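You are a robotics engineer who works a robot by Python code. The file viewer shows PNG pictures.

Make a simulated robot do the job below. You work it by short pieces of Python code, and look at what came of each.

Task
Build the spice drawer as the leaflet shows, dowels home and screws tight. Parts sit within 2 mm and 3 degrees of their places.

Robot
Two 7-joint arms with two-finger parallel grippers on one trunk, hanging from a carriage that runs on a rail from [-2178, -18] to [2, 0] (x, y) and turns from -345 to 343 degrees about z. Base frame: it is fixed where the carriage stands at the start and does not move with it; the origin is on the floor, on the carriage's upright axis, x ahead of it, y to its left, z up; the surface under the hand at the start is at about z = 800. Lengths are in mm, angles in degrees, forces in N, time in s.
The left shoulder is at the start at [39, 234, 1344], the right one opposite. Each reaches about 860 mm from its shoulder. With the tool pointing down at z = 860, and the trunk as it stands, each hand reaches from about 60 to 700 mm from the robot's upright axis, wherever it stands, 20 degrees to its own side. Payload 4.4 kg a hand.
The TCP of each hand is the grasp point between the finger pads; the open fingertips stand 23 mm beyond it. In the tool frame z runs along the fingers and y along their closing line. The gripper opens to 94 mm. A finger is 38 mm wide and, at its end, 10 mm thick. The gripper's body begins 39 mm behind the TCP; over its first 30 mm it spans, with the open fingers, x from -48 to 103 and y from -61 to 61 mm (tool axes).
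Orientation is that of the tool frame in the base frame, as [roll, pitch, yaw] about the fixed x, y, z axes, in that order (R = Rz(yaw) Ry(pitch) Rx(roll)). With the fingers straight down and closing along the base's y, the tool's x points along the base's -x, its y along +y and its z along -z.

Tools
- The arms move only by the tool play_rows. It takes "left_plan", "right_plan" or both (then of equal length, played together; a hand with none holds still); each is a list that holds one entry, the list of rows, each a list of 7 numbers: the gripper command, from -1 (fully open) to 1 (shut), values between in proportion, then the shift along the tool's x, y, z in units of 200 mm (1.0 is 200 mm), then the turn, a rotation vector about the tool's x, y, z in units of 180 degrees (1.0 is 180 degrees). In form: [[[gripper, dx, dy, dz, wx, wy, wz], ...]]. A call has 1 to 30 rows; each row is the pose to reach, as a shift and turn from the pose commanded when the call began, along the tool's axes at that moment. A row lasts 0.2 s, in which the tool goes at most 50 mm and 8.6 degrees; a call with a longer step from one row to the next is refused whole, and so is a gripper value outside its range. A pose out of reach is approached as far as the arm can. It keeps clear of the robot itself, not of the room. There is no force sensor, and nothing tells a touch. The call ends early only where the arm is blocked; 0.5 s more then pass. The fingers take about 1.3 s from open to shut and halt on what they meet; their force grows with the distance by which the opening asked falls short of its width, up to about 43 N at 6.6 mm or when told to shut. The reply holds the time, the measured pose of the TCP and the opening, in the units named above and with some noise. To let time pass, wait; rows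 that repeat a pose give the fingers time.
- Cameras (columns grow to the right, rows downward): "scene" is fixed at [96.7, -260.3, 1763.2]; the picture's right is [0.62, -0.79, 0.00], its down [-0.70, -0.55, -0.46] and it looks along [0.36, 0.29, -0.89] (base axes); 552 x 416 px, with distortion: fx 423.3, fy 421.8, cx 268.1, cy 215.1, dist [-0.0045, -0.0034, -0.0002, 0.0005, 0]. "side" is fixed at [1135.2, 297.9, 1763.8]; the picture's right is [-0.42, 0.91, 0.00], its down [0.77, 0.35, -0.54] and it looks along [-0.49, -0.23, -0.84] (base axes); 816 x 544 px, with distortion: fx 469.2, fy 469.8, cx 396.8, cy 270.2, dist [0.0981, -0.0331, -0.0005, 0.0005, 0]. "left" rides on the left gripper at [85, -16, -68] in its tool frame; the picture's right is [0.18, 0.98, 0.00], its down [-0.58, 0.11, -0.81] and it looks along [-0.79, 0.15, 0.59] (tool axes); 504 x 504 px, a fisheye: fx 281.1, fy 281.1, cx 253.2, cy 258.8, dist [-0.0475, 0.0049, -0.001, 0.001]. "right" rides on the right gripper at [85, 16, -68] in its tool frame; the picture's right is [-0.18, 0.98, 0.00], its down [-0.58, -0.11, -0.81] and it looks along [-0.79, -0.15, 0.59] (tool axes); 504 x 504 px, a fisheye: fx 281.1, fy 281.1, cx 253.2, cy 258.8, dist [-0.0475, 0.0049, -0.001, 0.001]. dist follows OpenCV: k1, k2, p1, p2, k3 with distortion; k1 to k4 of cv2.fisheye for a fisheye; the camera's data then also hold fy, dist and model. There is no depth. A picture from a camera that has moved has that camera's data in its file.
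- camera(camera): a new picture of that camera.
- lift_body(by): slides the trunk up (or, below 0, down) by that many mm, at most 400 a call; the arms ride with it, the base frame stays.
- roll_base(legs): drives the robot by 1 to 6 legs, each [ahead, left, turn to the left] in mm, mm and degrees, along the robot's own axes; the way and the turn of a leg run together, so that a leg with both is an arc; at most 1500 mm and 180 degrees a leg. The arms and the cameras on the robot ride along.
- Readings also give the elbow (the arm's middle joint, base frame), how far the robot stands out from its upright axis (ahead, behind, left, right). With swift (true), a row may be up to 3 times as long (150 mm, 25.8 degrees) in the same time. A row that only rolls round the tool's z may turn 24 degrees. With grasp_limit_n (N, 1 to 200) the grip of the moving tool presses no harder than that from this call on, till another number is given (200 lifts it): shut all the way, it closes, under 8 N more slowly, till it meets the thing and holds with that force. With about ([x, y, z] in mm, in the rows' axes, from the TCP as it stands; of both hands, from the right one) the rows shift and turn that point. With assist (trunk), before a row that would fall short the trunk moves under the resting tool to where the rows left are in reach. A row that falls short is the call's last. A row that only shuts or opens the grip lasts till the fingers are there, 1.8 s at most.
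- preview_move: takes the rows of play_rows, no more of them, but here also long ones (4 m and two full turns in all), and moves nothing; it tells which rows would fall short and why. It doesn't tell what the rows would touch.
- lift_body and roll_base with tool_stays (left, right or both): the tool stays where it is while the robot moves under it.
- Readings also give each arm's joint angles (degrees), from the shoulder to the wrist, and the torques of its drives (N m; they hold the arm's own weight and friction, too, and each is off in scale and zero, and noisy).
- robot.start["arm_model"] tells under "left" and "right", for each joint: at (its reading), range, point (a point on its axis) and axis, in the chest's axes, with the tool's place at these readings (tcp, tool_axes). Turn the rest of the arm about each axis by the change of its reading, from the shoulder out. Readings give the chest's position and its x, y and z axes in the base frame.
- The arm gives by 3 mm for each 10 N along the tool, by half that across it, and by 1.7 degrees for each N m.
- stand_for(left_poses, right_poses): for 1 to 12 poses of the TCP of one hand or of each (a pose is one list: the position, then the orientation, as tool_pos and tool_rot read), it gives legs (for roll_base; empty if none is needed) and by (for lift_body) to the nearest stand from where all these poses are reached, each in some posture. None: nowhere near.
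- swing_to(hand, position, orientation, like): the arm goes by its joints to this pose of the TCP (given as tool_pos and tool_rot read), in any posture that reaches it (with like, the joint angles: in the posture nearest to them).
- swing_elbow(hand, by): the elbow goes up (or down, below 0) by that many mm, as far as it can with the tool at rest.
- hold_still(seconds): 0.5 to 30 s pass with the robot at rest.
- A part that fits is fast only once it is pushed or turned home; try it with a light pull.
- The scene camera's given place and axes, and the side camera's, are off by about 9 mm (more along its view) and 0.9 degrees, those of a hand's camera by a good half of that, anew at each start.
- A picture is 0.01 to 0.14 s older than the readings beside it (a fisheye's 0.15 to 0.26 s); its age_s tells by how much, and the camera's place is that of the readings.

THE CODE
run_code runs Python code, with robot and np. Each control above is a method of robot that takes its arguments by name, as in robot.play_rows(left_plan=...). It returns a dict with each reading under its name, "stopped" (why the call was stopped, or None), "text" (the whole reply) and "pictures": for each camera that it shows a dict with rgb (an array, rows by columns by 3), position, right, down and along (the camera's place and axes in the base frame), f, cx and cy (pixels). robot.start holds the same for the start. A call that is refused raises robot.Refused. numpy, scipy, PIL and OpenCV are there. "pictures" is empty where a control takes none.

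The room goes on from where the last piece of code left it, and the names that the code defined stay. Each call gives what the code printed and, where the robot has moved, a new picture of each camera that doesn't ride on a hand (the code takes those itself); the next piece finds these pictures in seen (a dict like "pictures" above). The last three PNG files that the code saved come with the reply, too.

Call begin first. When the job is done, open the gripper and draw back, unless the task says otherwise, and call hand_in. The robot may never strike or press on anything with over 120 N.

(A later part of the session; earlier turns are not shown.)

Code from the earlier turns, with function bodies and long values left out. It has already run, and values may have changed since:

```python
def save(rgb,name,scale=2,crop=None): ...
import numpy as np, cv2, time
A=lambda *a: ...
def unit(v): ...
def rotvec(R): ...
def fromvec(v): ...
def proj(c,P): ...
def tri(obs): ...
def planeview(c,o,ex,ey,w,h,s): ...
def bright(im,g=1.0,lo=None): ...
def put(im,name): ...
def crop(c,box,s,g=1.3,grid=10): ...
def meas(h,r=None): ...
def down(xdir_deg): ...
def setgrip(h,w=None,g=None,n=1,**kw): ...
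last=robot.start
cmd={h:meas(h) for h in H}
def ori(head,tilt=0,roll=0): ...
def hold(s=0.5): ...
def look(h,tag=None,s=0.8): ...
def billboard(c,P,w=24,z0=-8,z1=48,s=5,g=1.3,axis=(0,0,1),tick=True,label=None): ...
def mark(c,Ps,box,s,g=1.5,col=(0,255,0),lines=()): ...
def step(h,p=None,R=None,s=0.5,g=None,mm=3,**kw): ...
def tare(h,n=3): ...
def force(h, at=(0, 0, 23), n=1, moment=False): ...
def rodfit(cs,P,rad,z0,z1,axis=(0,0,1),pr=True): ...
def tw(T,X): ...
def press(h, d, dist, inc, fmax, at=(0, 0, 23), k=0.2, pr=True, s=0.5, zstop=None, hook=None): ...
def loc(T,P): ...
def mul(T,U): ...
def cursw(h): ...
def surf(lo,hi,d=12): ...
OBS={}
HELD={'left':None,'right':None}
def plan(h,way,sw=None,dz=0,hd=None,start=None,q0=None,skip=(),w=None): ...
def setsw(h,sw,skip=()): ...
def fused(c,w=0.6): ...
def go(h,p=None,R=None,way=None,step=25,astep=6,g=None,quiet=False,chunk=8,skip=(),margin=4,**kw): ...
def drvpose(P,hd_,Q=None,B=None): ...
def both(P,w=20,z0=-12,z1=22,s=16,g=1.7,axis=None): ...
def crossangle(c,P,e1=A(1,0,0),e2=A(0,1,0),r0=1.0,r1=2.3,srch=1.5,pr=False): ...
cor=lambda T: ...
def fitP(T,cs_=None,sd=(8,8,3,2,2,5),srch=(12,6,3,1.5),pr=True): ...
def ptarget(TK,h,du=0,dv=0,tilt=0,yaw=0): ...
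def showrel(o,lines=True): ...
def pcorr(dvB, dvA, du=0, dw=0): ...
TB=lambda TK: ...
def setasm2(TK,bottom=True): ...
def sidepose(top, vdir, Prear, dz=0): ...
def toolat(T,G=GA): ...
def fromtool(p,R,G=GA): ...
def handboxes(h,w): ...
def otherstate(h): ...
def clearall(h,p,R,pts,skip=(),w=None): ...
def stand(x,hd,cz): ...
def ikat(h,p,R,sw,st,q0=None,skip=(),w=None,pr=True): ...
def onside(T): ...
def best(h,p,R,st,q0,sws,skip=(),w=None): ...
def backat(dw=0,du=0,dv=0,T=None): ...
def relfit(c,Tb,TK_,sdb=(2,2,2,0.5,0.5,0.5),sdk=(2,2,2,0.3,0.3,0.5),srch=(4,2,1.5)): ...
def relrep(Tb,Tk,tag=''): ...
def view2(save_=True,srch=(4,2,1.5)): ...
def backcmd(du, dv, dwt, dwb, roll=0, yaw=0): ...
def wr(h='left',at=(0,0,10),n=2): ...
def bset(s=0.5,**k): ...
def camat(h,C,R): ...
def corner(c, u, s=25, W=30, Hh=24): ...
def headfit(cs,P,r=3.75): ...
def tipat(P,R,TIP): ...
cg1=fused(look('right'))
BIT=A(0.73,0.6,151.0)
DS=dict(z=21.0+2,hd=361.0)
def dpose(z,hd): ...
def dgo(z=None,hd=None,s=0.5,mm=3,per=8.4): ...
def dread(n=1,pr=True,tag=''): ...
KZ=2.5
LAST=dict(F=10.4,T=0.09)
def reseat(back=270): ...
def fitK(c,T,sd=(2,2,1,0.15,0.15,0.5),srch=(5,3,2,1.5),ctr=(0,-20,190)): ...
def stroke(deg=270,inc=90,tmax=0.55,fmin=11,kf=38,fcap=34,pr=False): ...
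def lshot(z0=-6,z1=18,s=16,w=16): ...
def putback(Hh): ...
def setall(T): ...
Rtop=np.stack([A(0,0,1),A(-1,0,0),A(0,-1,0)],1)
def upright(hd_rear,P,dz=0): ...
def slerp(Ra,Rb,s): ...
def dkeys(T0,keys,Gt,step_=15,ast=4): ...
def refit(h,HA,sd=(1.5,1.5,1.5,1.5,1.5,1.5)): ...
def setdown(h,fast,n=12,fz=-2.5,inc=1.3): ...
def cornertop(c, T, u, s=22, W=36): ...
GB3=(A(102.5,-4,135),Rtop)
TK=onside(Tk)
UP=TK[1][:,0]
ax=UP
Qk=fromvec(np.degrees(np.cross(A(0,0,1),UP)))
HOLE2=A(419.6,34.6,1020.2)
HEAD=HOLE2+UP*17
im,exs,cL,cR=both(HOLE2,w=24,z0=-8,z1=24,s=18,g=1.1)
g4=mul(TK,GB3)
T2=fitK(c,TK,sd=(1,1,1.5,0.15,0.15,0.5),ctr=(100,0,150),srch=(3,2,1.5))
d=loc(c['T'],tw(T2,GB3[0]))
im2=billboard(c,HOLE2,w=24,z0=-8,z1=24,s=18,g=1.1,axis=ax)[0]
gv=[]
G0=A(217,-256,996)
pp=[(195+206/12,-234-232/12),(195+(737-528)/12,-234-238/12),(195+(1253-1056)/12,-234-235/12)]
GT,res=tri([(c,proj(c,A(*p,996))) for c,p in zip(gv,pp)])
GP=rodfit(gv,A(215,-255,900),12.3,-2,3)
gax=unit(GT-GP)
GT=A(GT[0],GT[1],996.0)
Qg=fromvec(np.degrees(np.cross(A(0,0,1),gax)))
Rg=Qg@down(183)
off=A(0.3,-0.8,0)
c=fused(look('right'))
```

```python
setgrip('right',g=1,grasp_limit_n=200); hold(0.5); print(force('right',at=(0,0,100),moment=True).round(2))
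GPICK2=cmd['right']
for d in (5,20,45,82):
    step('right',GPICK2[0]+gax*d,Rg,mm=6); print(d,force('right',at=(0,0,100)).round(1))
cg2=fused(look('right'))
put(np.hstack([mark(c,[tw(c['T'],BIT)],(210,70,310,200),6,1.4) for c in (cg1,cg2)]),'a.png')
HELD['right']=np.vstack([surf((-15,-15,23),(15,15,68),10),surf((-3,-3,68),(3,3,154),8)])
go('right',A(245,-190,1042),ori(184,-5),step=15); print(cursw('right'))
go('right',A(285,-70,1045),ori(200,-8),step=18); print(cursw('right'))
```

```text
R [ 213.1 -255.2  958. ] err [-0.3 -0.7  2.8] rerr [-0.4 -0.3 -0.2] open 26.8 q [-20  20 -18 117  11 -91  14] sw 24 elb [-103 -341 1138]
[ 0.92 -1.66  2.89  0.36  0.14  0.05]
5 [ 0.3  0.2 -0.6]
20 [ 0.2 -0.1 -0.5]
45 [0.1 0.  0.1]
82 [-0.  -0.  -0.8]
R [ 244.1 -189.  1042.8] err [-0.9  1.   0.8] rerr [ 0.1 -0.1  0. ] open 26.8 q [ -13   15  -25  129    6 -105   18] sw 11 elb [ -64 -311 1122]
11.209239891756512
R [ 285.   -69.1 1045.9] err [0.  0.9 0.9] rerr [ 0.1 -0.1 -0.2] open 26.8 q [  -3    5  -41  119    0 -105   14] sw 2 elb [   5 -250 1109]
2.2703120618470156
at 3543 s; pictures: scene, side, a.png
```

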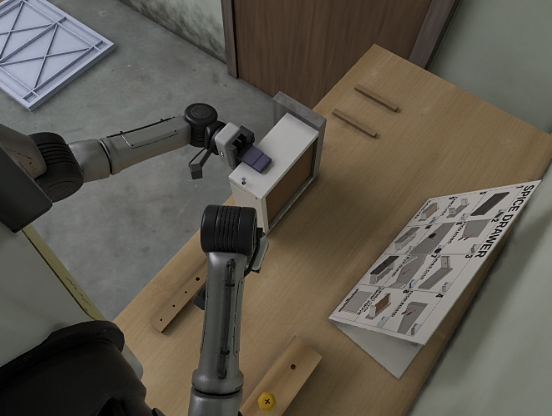

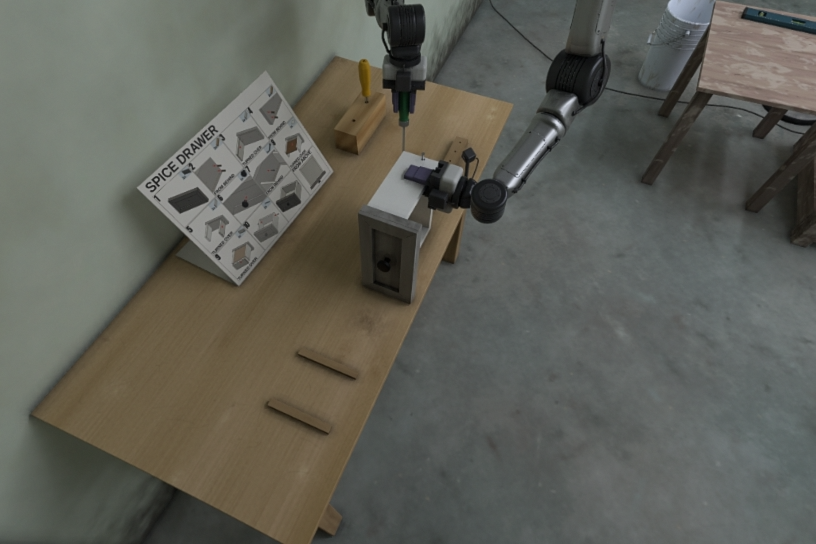

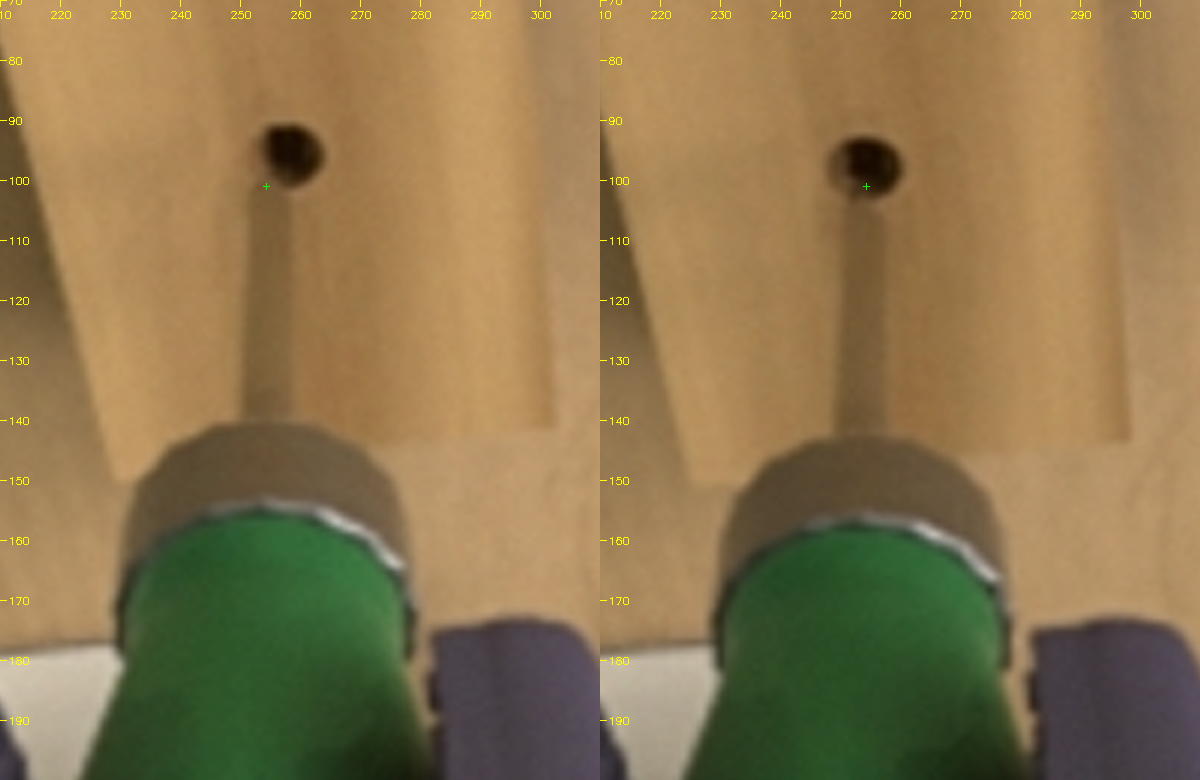

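```python
go('right',A(315,-10,1050),ori(235,-8),step=18); print(cursw('right'))
if cursw('right')>4: setsw('right',50)
go('right',A(335,25,1100),ori(200,-5),step=18); print(cursw('right'))
setsw('right',68)
go('right',A(345,35,1205),Qk@down(182),step=18); print(cursw('right'))
BIT=A(-0.5,-0.1,151.0); SKIPD=('wscrew','sideB','back')
for sw in (55,70,85,100):
    plan('right',[drvpose(HEAD+ax*15,182),drvpose(HOLE2-ax*3,182)],sw=sw,skip=SKIPD)
```

```text
R [ 315.1   -9.7 1051.1] err [0.1 0.3 1.1] rerr [-0.2  0.  -0.2] open 26.8 q [   9    4  -51  110   11 -105   -8] sw 12 elb [  84 -249 1116]
11.509196704147397
sw 12 -> 51
R [ 334.    23.6 1100.9] err [-1.  -1.4  0.9] rerr [0.  0.2 0. ] open 26.8 q [  34    6  -72  108   32 -107   52] sw 39 elb [ 215 -276 1177]
38.80716152750643
sw 39 -> 66
R [ 344.6   36.4 1204.9] err [-0.4  1.4 -0.1] rerr [-0.2  0.2 -0.2] open 26.8 q [  64    5  -87  112   62 -101   94] sw 69 elb [ 335 -289 1323]
69.28740736585293
[('held-hand2', 33), ('held-bpanel', 36), ('hand-hand2', 78)] res 0 lim [115  26  71  34 111   5  88] q [  53    4  -76  100   49 -104   75]
[('held-hand2', 33), ('held-bpanel', 36), ('hand-hand2', 78)] res 0 lim [105  28  60  34 102  16  81] q [ 63   5 -87 100  59 -94  82]
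[('held-hand2', 33), ('held-bpanel', 36), ('hand-hand2', 78)] res 0 lim [93 28 49 34 93 28 75] q [ 74   5 -98 100  68 -83  88]
[('held-hand2', 33), ('held-bpanel', 36), ('hand-hand2', 78)] res 0 lim [82 25 37 34 86 40 72] q [  84    2 -110  100   76  -72   92]
at 3551 s; pictures: scene, side
```

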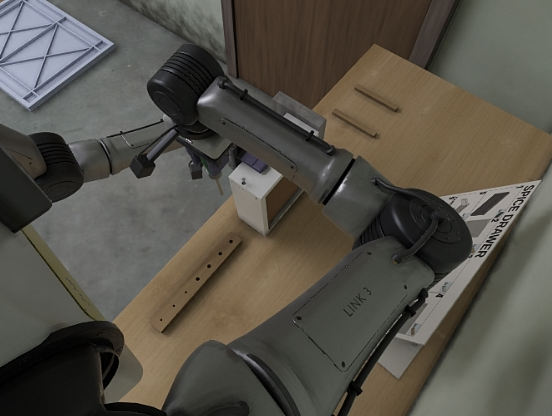

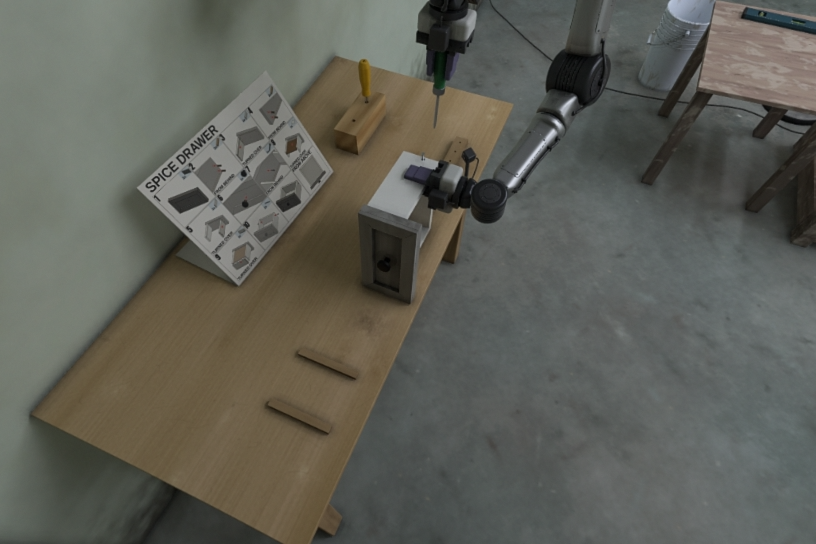

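```python
setsw('right',76)
HC=HOLE2+A(0.3,-0.3,0)
go('right',*drvpose(HC+ax*32,200),step=12)
DS.update(z=32.0,hd=200.0); dgo(z=20.0)
ims=[]; tv=[]
for hd_ in (110,200,290,380):
    dgo(hd=hd_)
    im,exs,cL,cR=both(HEAD,w=16,z0=-8,z1=12,s=22,g=1.2); ims.append(im); tv.append((cL,cR)); print(hd_,exs,last['right_joint angles'][6],round(cursw('right')))
put(np.vstack([np.hstack([i[:,:352] for i in ims]),np.hstack([i[:,352:] for i in ims])]),'a.png')
```

```text
sw 69 -> 77
R [ 404.8   33.2 1203.3] err [-0.  -0.9  0.7] rerr [-0.1 -0.1 -0.2] open 26.8 q [ 73   5 -92 102  68 -90  70] sw 80 elb [ 361 -292 1375]
110 [array([-0.91, -0.41, -0.07]), array([-0.98, -0.15, -0.08])] 153.7 65
200 [array([-0.91, -0.41, -0.07]), array([ 0.16, -0.99,  0.01])] 69.4 80
290 [array([-0.91, -0.41, -0.07]), array([0.98, 0.17, 0.08])] -17.6 92
380 [array([-0.91, -0.41, -0.07]), array([-0.15,  0.99, -0.01])] -105.6 101
at 3571 s; pictures: scene, side, a.png
```

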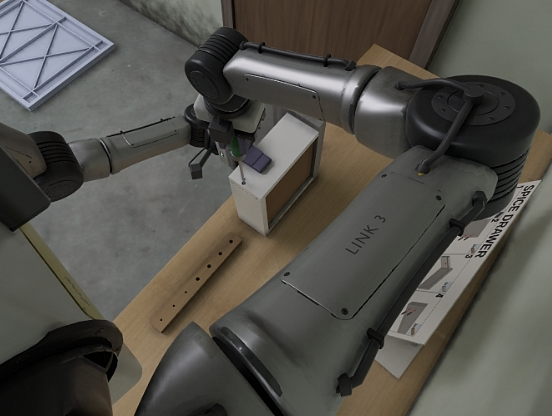

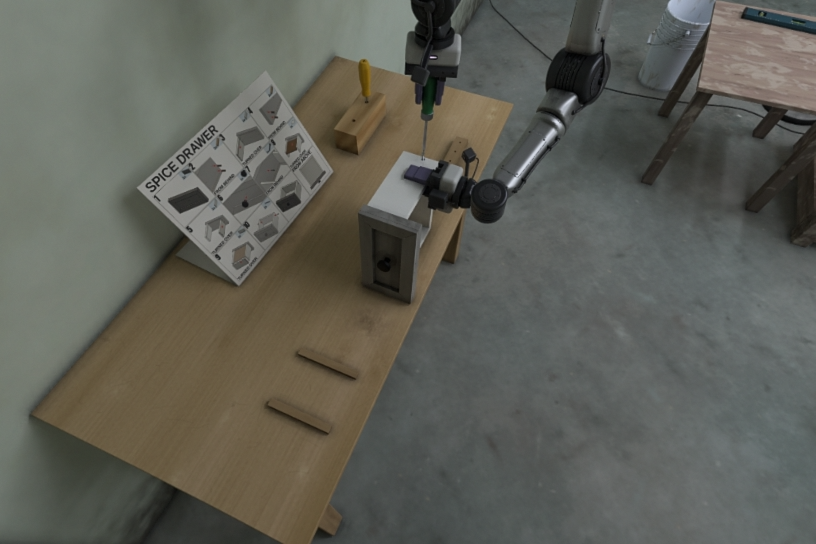

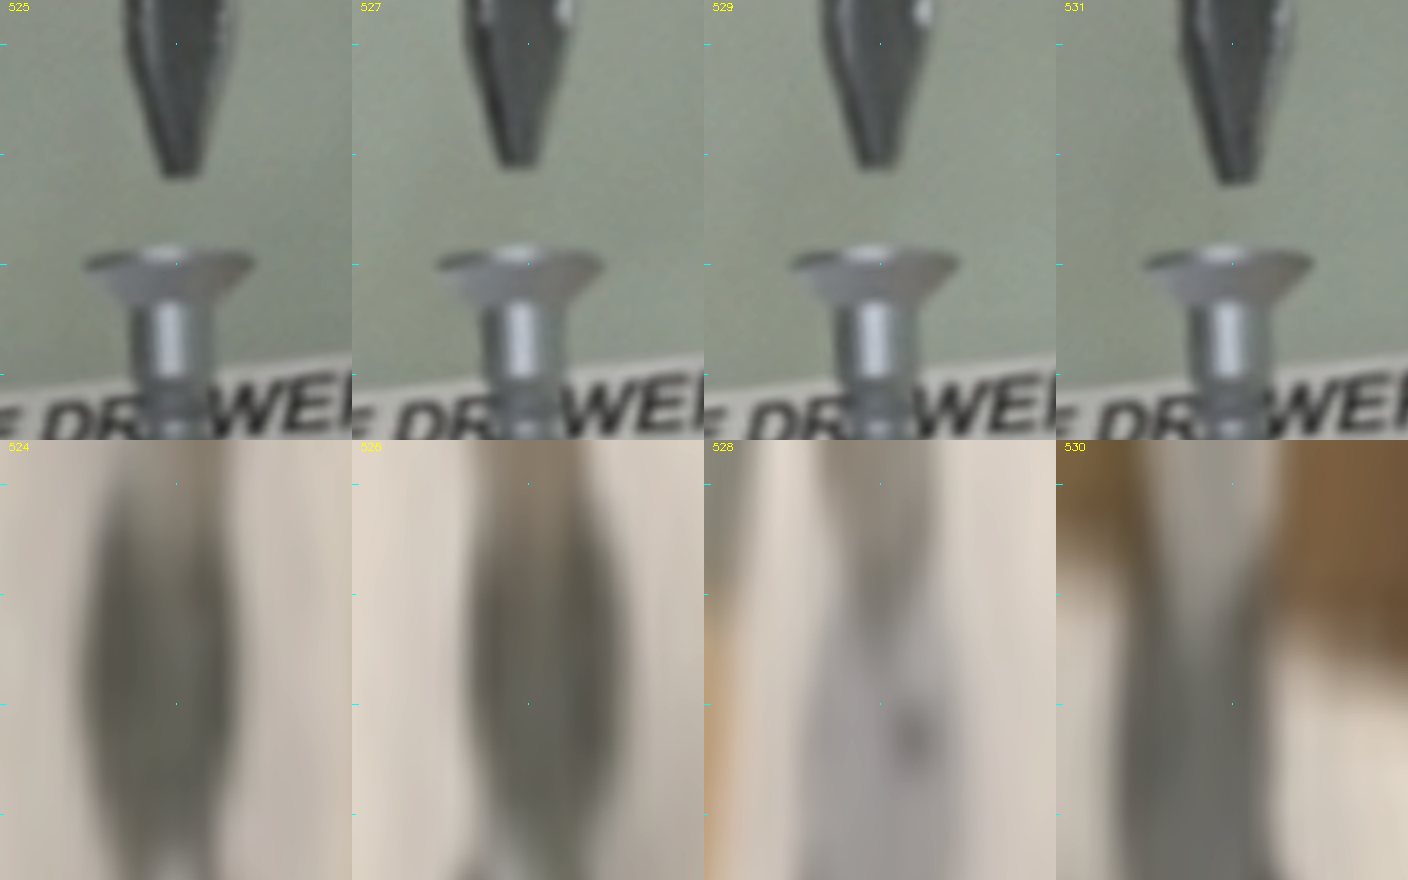

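```python
HC=HC+A(0.5,-0.35,0)
def lshot(z0=-4,z1=24,s=14,w=14):
    c=fused(look('left',s=0)); return billboard(c,HOLE2,w=w,z0=z0,z1=z1,s=s,g=1.3,axis=ax)[0]
dgo(hd=408,z=19); tare('right'); ims=[lshot()]
for z in (17,15,13.5,12,10.5):
    dgo(z=z); fa,fl,T,zt=dread(2); ims.append(lshot())
    if fa>7.5: break
LAST.update(F=fa,T=0.05)
ok=stroke(deg=298,inc=50,pr=True); ims.append(lshot())
put(np.hstack(ims),'a.png')
```

```text
hd 408 z  17.0 tip  17.3 F -0.4 side [0.1 0. ] T -0.01 lag 0.0 q7 -133 sw 102
 hd 408 z  15.0 tip  16.6 F -0.3 side [-0.   0.1] T -0.01 lag 0.0 q7 -133 sw 103
 hd 408 z  13.5 tip  13.4 F  0.3 side [0.2 0.3] T -0.00 lag 0.0 q7 -133 sw 104
 hd 408 z  12.0 tip  13.3 F  3.4 side [ 0.2 -0. ] T -0.03 lag 0.0 q7 -133 sw 104
 hd 408 z  10.5 tip  13.2 F  8.4 side [-0.1 -0.4] T 0.02 lag 0.0 q7 -133 sw 104
 hd 358 z   9.5 tip  13.1 F  8.6 side [-0.8  0.3] T 0.04 lag 0.3 q7 -84 sw 99
 hd 308 z   8.6 tip  13.9 F 10.8 side [-1.2 -0.1] T 0.06 lag 0.4 q7 -36 sw 93
 hd 258 z   8.3 tip  11.4 F 10.2 side [-1.  -0.5] T 0.08 lag 0.6 q7 12 sw 87
 hd 208 z   7.8 tip  11.2 F 10.1 side [-1.6  0. ] T 0.05 lag 0.3 q7 60 sw 80
 hd 158 z   7.3 tip  12.2 F 13.3 side [-1.4  0. ] T 0.08 lag 0.3 q7 107 sw 72
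 hd 110 z   7.7 tip  12.0 F 10.1 side [-1.4  0.3] T 0.05 lag 0.2 q7 151 sw 62
at 3599 s; pictures: scene, side, a.png
```

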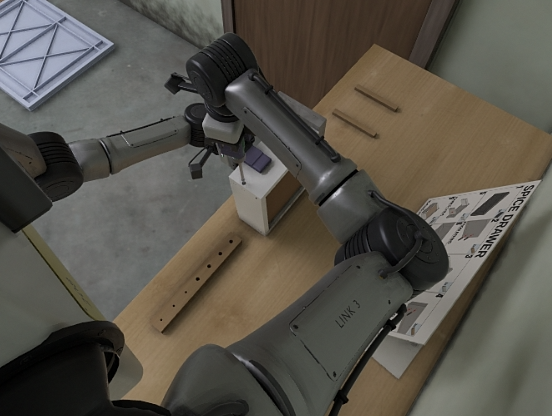

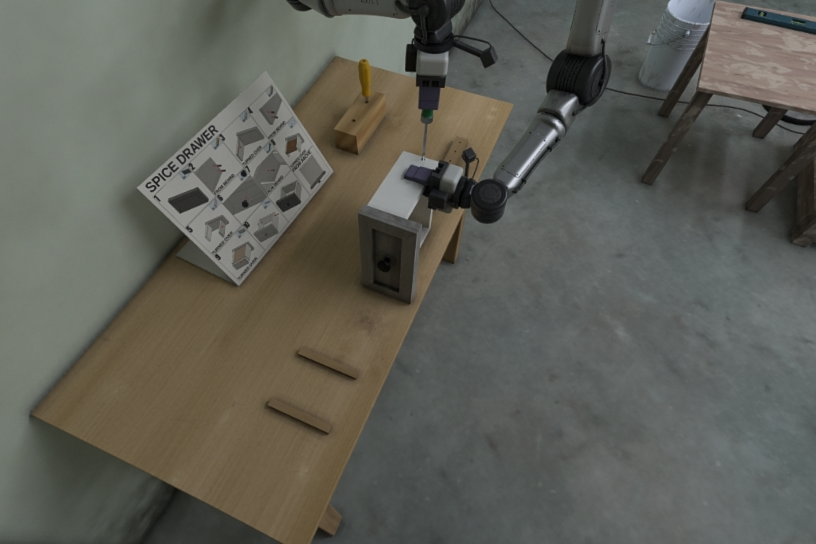

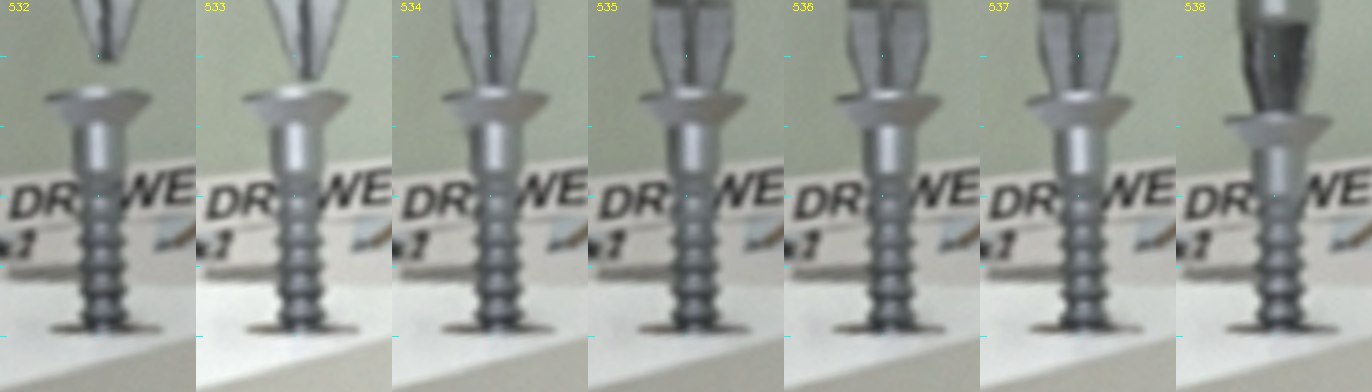

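```python
ims=[]; HC=HC+A(-0.3,0,0)
for i in range(5):
    reseat(); ok=stroke(); ims.append(lshot())
    if not ok: break
print(force('left',moment=True,at=(0,0,0),n=3).round(2)); put(np.hstack(ims),'a.png')
c=fused(look('left')); put(crop(c,(180,40,420,260),5,1.2),'b.png')
```

```text
seat hd 380 z   7.7 tip  13.2 F 10.7 side [-1.   0.4] T 0.03 lag 0.1 q7 -106 sw 101
 hd 110 z   6.4 tip  10.7 F 10.5 side [-1.4  0.2] T 0.06 lag 0.6 q7 150 sw 60
seat hd 380 z   6.4 tip  11.2 F 12.2 side [-1.3 -0.1] T 0.03 lag 0.1 q7 -106 sw 100
 hd 110 z   4.7 tip   9.6 F 10.3 side [-1.5 -0.2] T 0.15 lag 0.2 q7 149 sw 58
seat hd 380 z   4.7 tip   8.7 F 11.7 side [-1.3 -0. ] T 0.09 lag 0.0 q7 -106 sw 99
 hd 110 z   3.0 tip   9.3 F 12.7 side [-1.8  0.1] T 0.09 lag 0.5 q7 148 sw 56
seat hd 380 z   3.0 tip   7.4 F 10.8 side [-1.4  0.3] T 0.09 lag 0.0 q7 -107 sw 98
 hd 110 z   0.3 tip   7.0 F 15.6 side [-1.8  0.1] T 0.19 lag 0.5 q7 147 sw 54
seat hd 380 z   0.3 tip   5.4 F 13.5 side [-1.4 -0.5] T 0.09 lag 0.2 q7 -107 sw 97
 hd 110 z  -0.0 tip   5.8 F 13.5 side [-1.2 -0.4] T 0.19 lag 0.5 q7 145 sw 52
[-1.8  -0.48  0.73  0.22 -0.    0.18]
at 3716 s; pictures: scene, side, a.png, b.png
```

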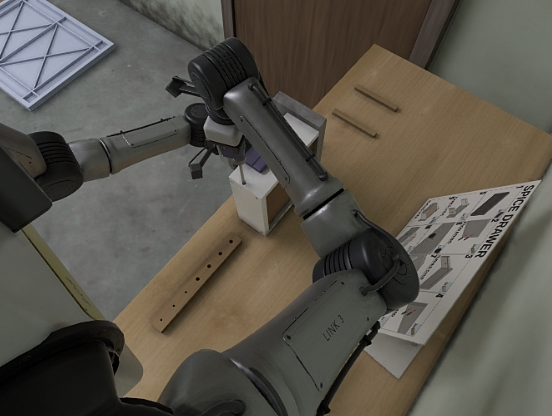

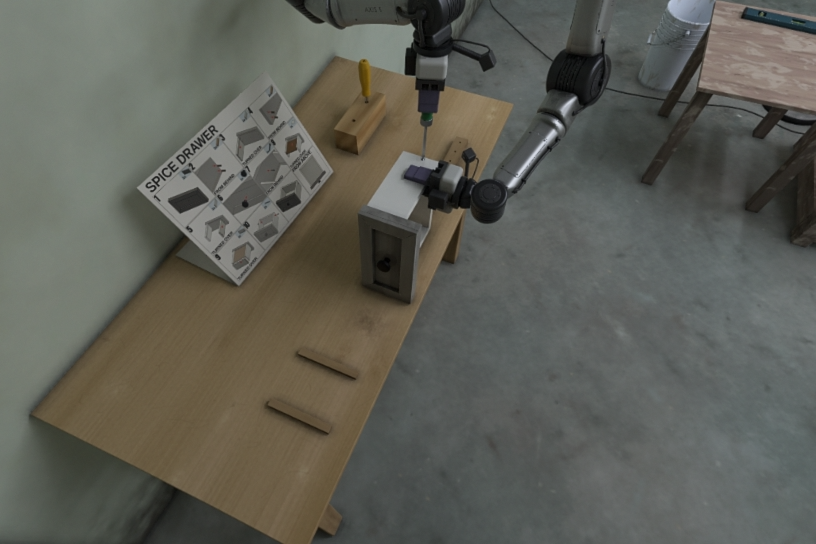

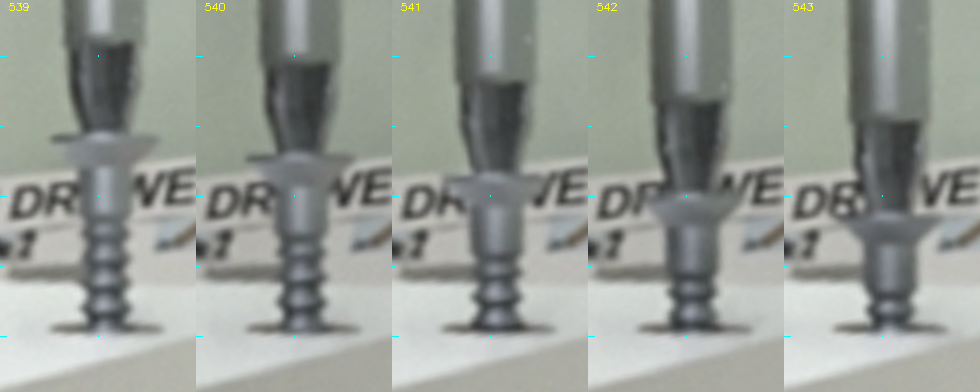

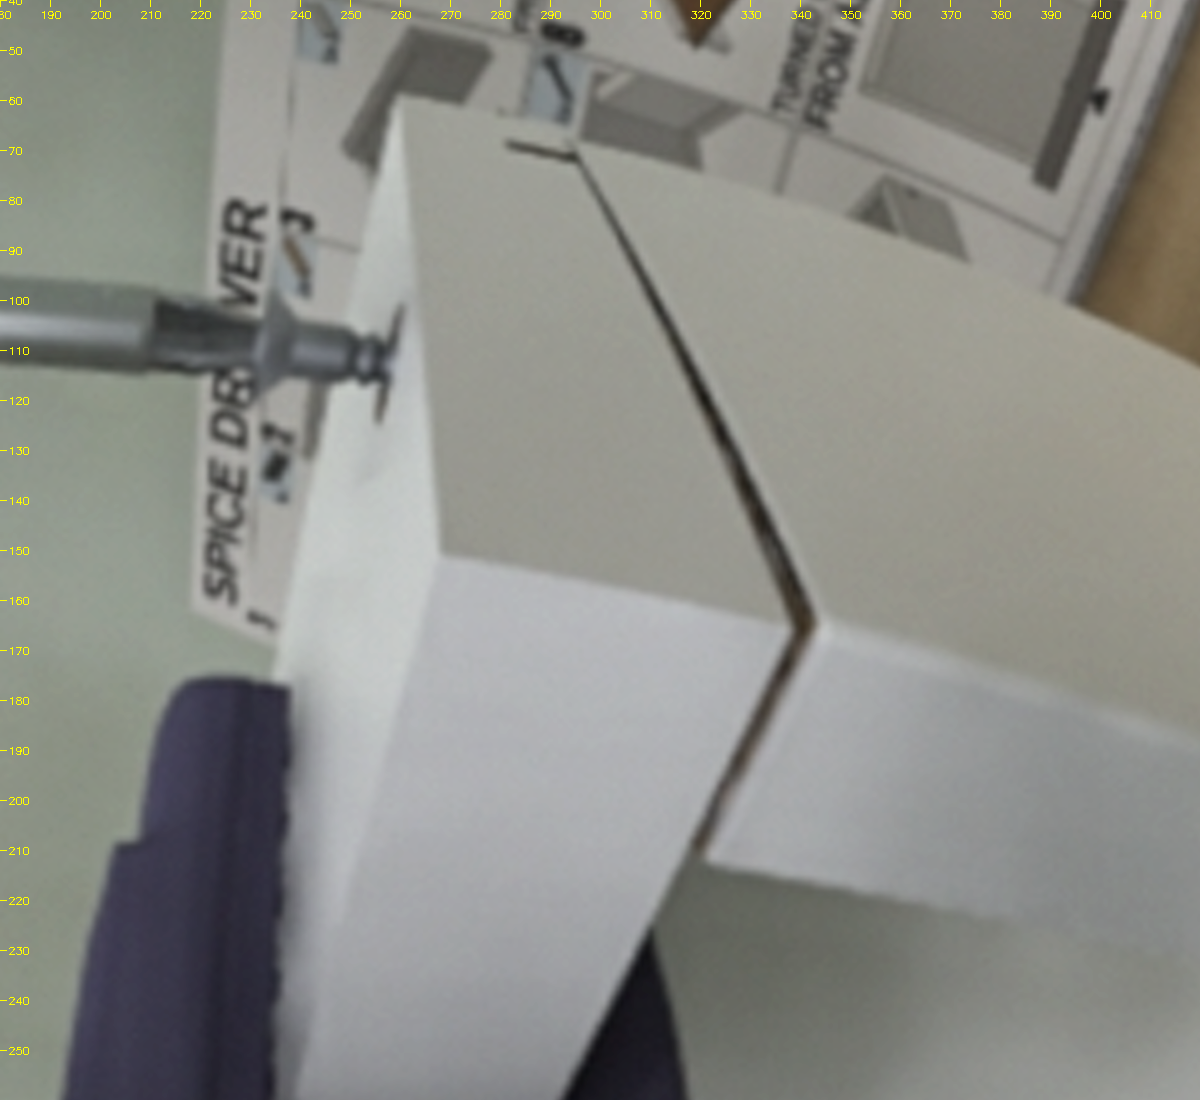

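```python
def reseat(back=270):
    z0=DS['z']; dgo(z=z0+LAST['F']/KZ+5.5,s=0.5,mm=4)
    if cursw('right')<55: setsw('right',62)
    dgo(hd=DS['hd']+back,s=0.5)
    dgo(z=z0+LAST['F']/KZ-1,s=0.5,mm=2.5)
    dgo(z=z0,mm=2.5); return dread(1,tag='seat')
ims=[]
for i in range(5):
    reseat(); ok=stroke(); ims.append(lshot())
    if not ok: break
print(force('left',moment=True,at=(0,0,0),n=3).round(2)); put(np.hstack(ims),'a.png')
c=fused(look('left')); put(crop(c,(180,40,420,260),5,1.2),'b.png')
```

```text
sw 53 -> 64
seat hd 380 z  -0.0 tip   5.3 F 12.5 side [-1.5 -0.4] T 0.04 lag 0.0 q7 -106 sw 101
 hd 110 z  -2.4 tip   3.2 F 15.2 side [-1.7 -0.7] T 0.18 lag 0.7 q7 149 sw 60
seat hd 380 z  -2.4 tip   4.0 F 16.4 side [-2.2  0.2] T 0.13 lag 0.2 q7 -106 sw 100
 hd 110 z  -4.8 tip   2.9 F 17.6 side [-2.1 -0.2] T 0.24 lag 0.7 q7 148 sw 58
seat hd 380 z  -4.8 tip   5.8 F 22.5 side [-1.  -1.4] T -0.00 lag -0.1 q7 -106 sw 99
 hd 110 z  -3.9 tip   4.7 F 21.6 side [-0.7 -0.5] T -0.02 lag 0.3 q7 147 sw 55
seat hd 380 z  -3.9 tip   4.8 F 20.6 side [-1.2 -1.5] T 0.05 lag -0.2 q7 -106 sw 98
 hd 110 z  -2.3 tip   4.6 F 16.7 side [ 0.  -0.5] T 0.03 lag 0.0 q7 146 sw 53
sw 53 -> 64
seat hd 380 z  -2.3 tip   2.6 F 11.4 side [-2.   0.1] T 0.08 lag 0.0 q7 -106 sw 101
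 hd 110 z  -5.1 tip   1.5 F 14.8 side [-2.3 -1.2] T 0.28 lag 0.5 q7 150 sw 61
[-0.57 -0.27 -0.03  0.09 -0.01  0.02]
at 3839 s; pictures: scene, side, a.png, b.png
```

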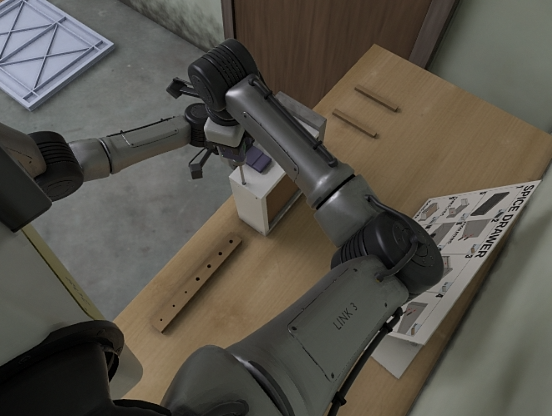

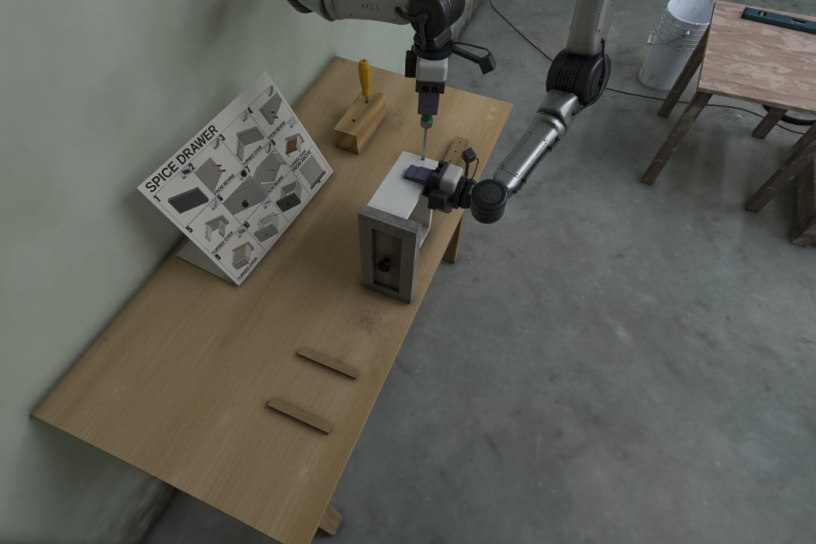

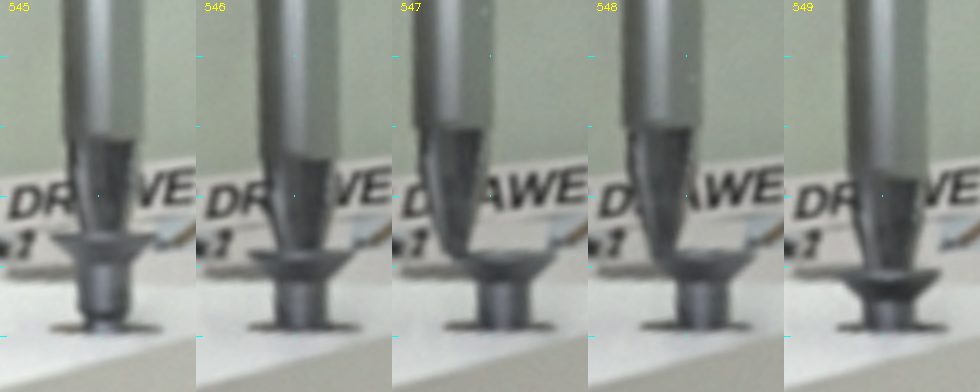

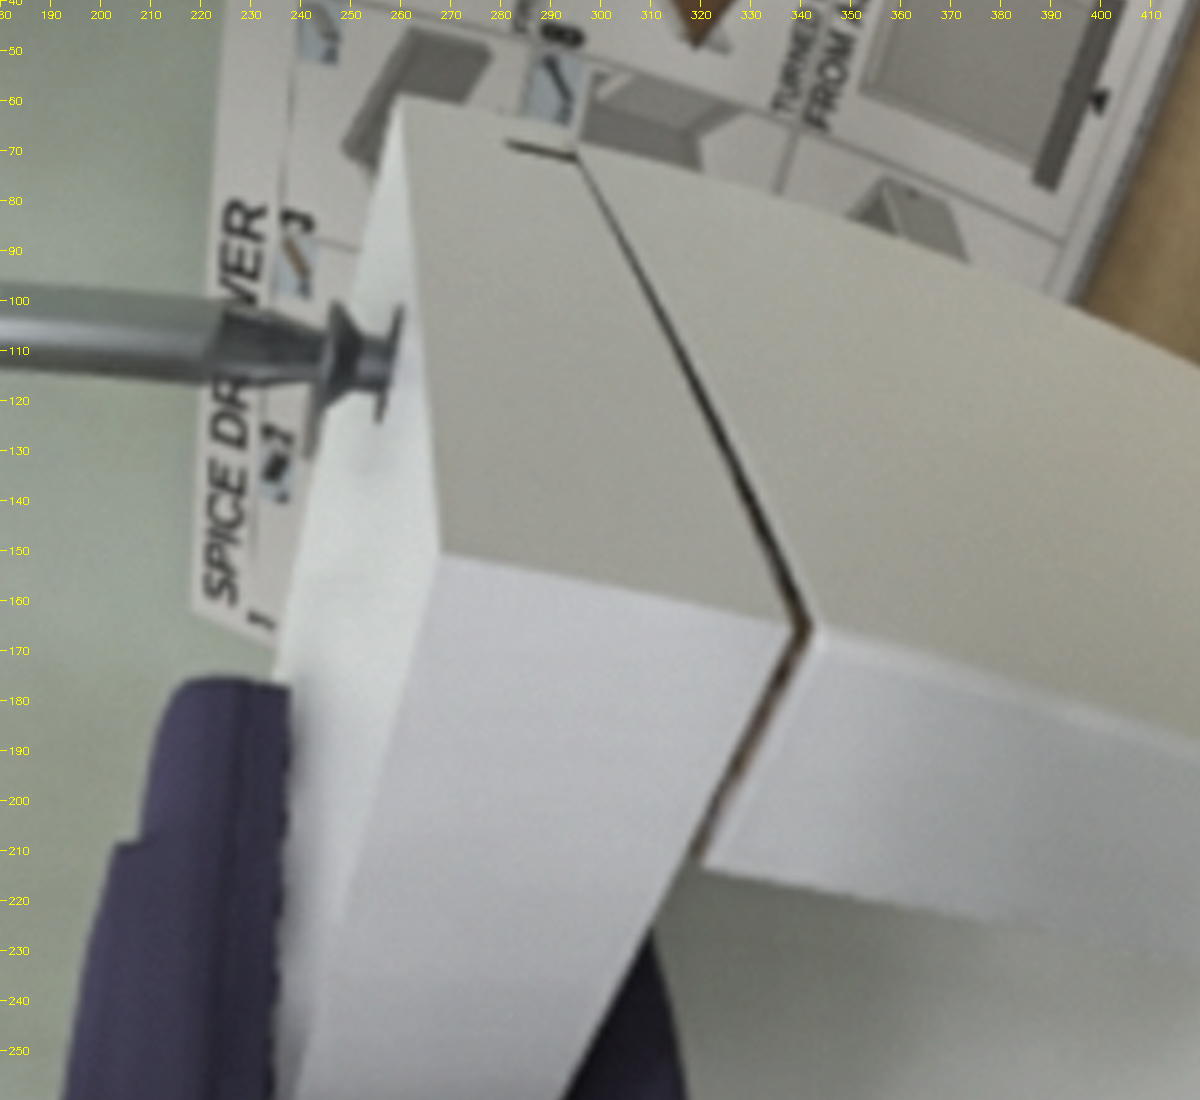

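```python
import inspect, linecache
dread(2,tag='now')
a=lshot()
HC=HC+np.array([-0.5,-0.15,0])
reseat()
b=lshot()
save(np.hstack([a,b]),'s1.png') if False else None
from PIL import Image
Image.fromarray(np.hstack([np.asarray(a),np.asarray(b)]).astype(np.uint8)).save('s1.png')
print(LAST)
```

```text
now hd 110 z  -5.1 tip   1.5 F 14.8 side [-2.2 -1.2] T 0.13 lag 0.4 q7 150 sw 61
seat hd 380 z  -5.1 tip   2.3 F 15.9 side [-1.7 -0.1] T 0.02 lag 0.1 q7 -106 sw 100
{'F': np.float64(14.774977013401317), 'T': np.float64(0.28463818870767116)}
at 3852 s; pictures: scene, side, s1.png
```

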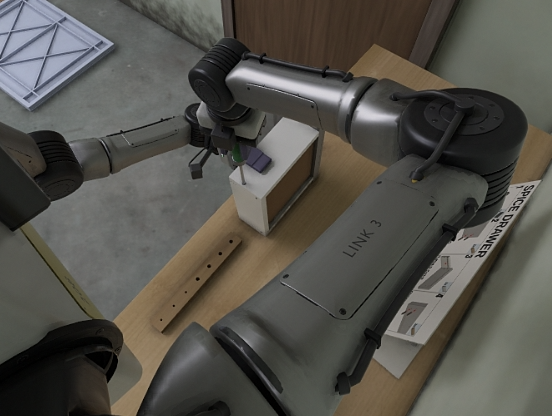

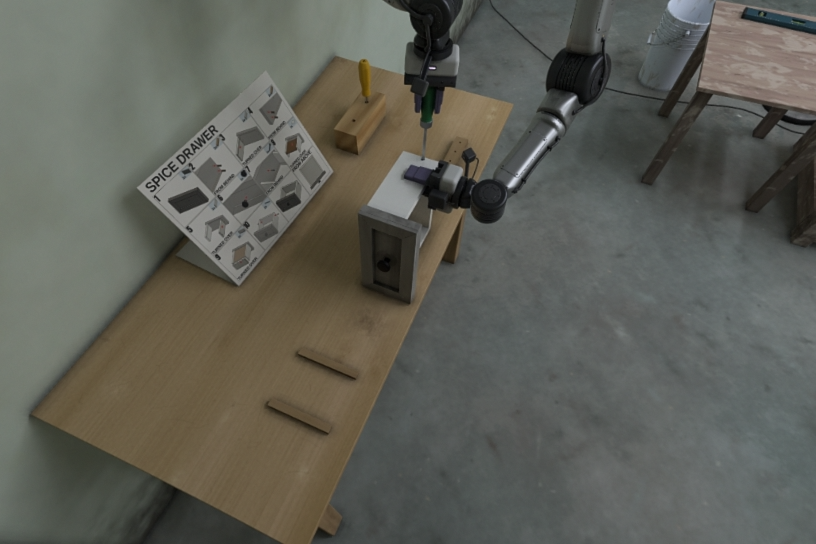

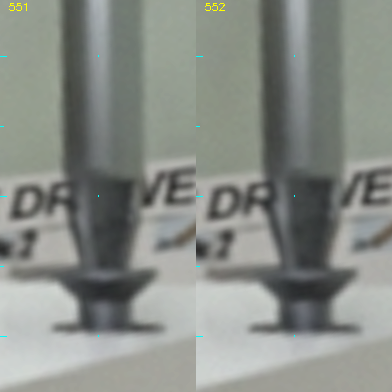

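```python
ok=stroke(270,90,pr=True)
a=lshot()
if ok:
    reseat()
b=lshot()
Image.fromarray(np.hstack([np.asarray(a),np.asarray(b)]).astype(np.uint8)).save('s1.png')
print(LAST,ok)
```

```text
hd 290 z  -6.7 tip   1.9 F 18.2 side [-1.7 -0.3] T 0.24 lag 0.6 q7 -19 sw 90
 hd 200 z  -6.8 tip   0.7 F 17.6 side [-1.4 -0.8] T 0.29 lag 0.5 q7 66 sw 76
 hd 110 z  -7.7 tip   0.1 F 18.0 side [-1.8 -0.1] T 0.33 lag 0.6 q7 148 sw 58
seat hd 380 z  -7.7 tip   0.3 F 19.3 side [-1.8 -0. ] T 0.21 lag 0.0 q7 -106 sw 99
{'F': np.float64(17.96016418630266), 'T': np.float64(0.3265531482792808)} True
at 3876 s; pictures: scene, side, s1.png
```

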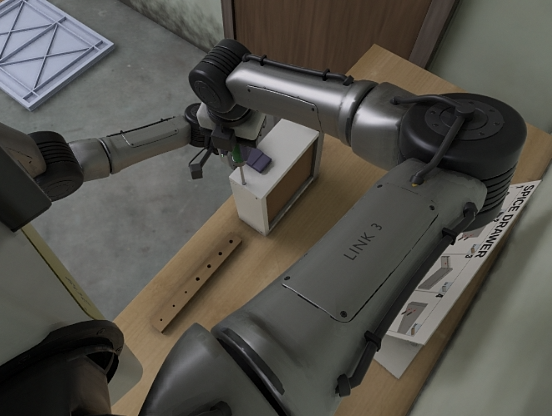

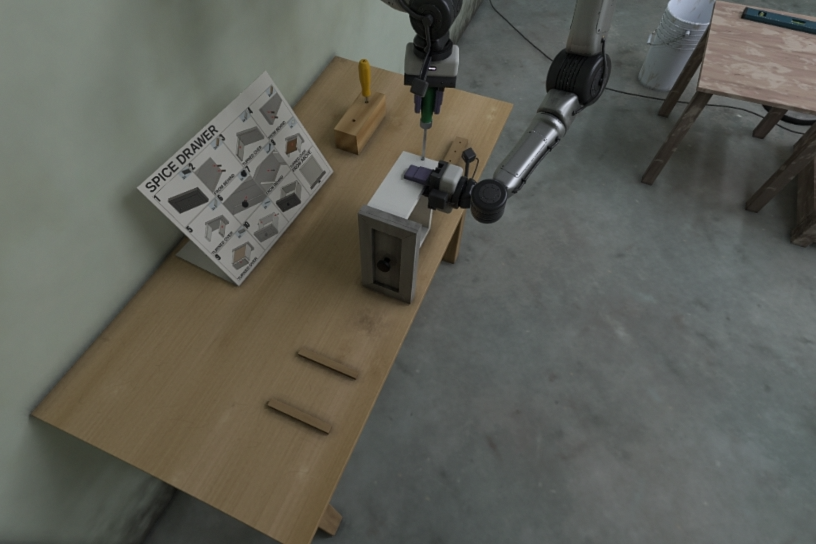

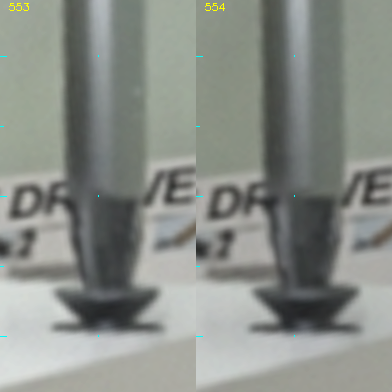

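```python
ok=stroke(270,90,pr=True)
a=lshot()
if ok:
    reseat()
b=lshot()
Image.fromarray(np.hstack([np.asarray(a),np.asarray(b)]).astype(np.uint8)).save('s1.png')
print(LAST,ok)
```

```text
hd 290 z  -8.8 tip  -0.3 F 20.7 side [-1.8 -0.7] T 0.32 lag 0.8 q7 -20 sw 88
 hd 200 z  -9.1 tip  -1.3 F 17.7 side [-1.6 -0.6] T 0.28 lag 0.7 q7 65 sw 74
 hd 110 z  -9.7 tip  -0.6 F 20.5 side [-1.9 -0.6] T 0.30 lag 0.5 q7 147 sw 56
seat hd 380 z  -9.7 tip  -0.6 F 21.4 side [-2.3 -1. ] T 0.16 lag 0.2 q7 -107 sw 98
{'F': np.float64(20.519583489277036), 'T': np.float64(0.2967917642853603)} True
at 3900 s; pictures: scene, side, s1.png
```

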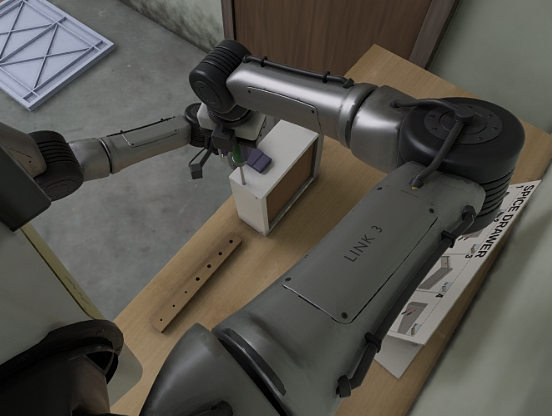

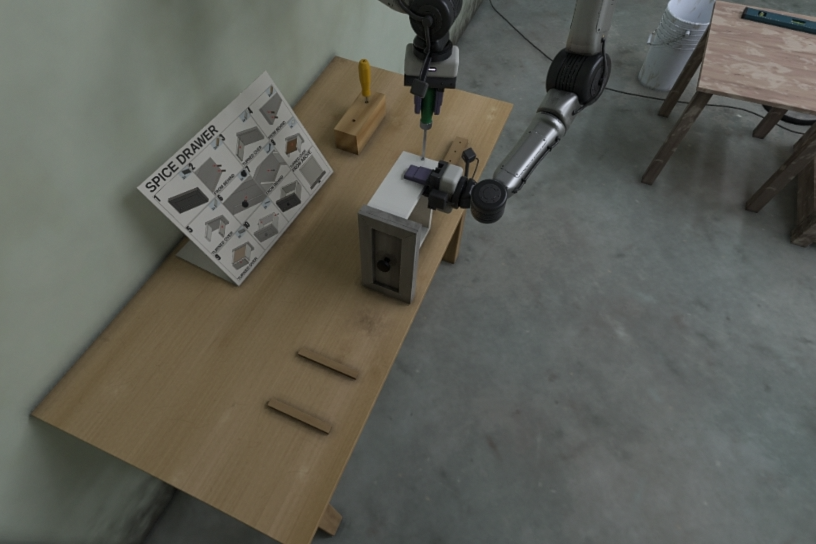

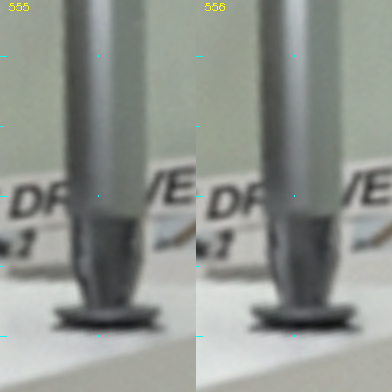

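```python
ok=stroke(270,45,pr=True,tmax=0.55)
a=lshot()
c=fused(look('left',s=0))
crop(c,(180,40,420,260),5,1.2) if False else None
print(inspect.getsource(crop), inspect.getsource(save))
Image.fromarray(np.asarray(a).astype(np.uint8)).save('s1.png')
print(LAST,ok)
```

```text
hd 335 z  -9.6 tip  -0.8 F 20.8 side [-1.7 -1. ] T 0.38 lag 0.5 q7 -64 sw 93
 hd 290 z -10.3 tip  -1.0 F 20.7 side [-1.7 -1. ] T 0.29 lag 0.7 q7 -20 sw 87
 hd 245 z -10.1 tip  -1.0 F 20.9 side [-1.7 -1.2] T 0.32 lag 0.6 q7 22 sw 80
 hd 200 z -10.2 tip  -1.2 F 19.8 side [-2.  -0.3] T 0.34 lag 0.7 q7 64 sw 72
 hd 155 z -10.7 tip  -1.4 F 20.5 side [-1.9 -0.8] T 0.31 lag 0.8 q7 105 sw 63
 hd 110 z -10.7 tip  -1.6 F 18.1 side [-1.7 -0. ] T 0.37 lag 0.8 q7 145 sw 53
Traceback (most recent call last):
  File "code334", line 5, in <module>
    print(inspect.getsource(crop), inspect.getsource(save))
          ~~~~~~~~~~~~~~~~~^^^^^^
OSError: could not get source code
at 3915 s; pictures: scene, side
```

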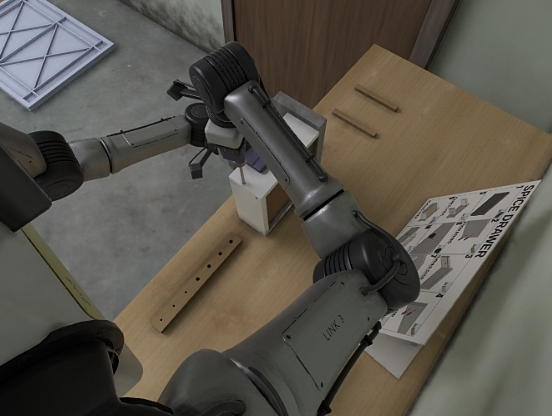

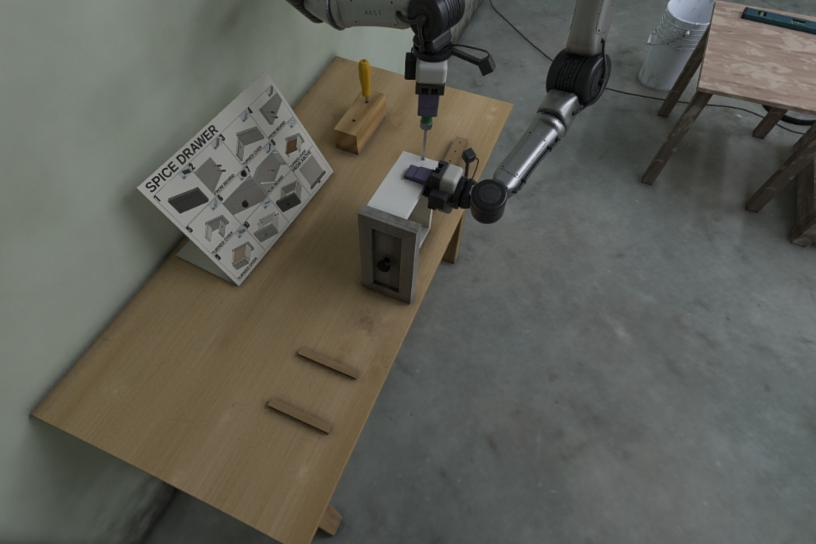

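```python
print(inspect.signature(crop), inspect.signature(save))
reseat()
b=lshot()
Image.fromarray(np.hstack([np.asarray(a),np.asarray(b)]).astype(np.uint8)).save('s1.png')
r=crop(c,(180,40,420,260),5,1.2)
print(type(r))
try:
    save('s2.png',r)
except Exception as e:
    print(e)
    (r if isinstance(r,Image.Image) else Image.fromarray(np.asarray(r).astype(np.uint8))).save('s2.png')
```

```text
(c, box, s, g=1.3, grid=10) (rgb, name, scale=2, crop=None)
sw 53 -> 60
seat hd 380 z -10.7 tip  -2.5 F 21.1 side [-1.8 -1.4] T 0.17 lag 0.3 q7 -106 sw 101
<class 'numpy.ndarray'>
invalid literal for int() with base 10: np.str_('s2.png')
at 3929 s; pictures: scene, side, s1.png, s2.png
```

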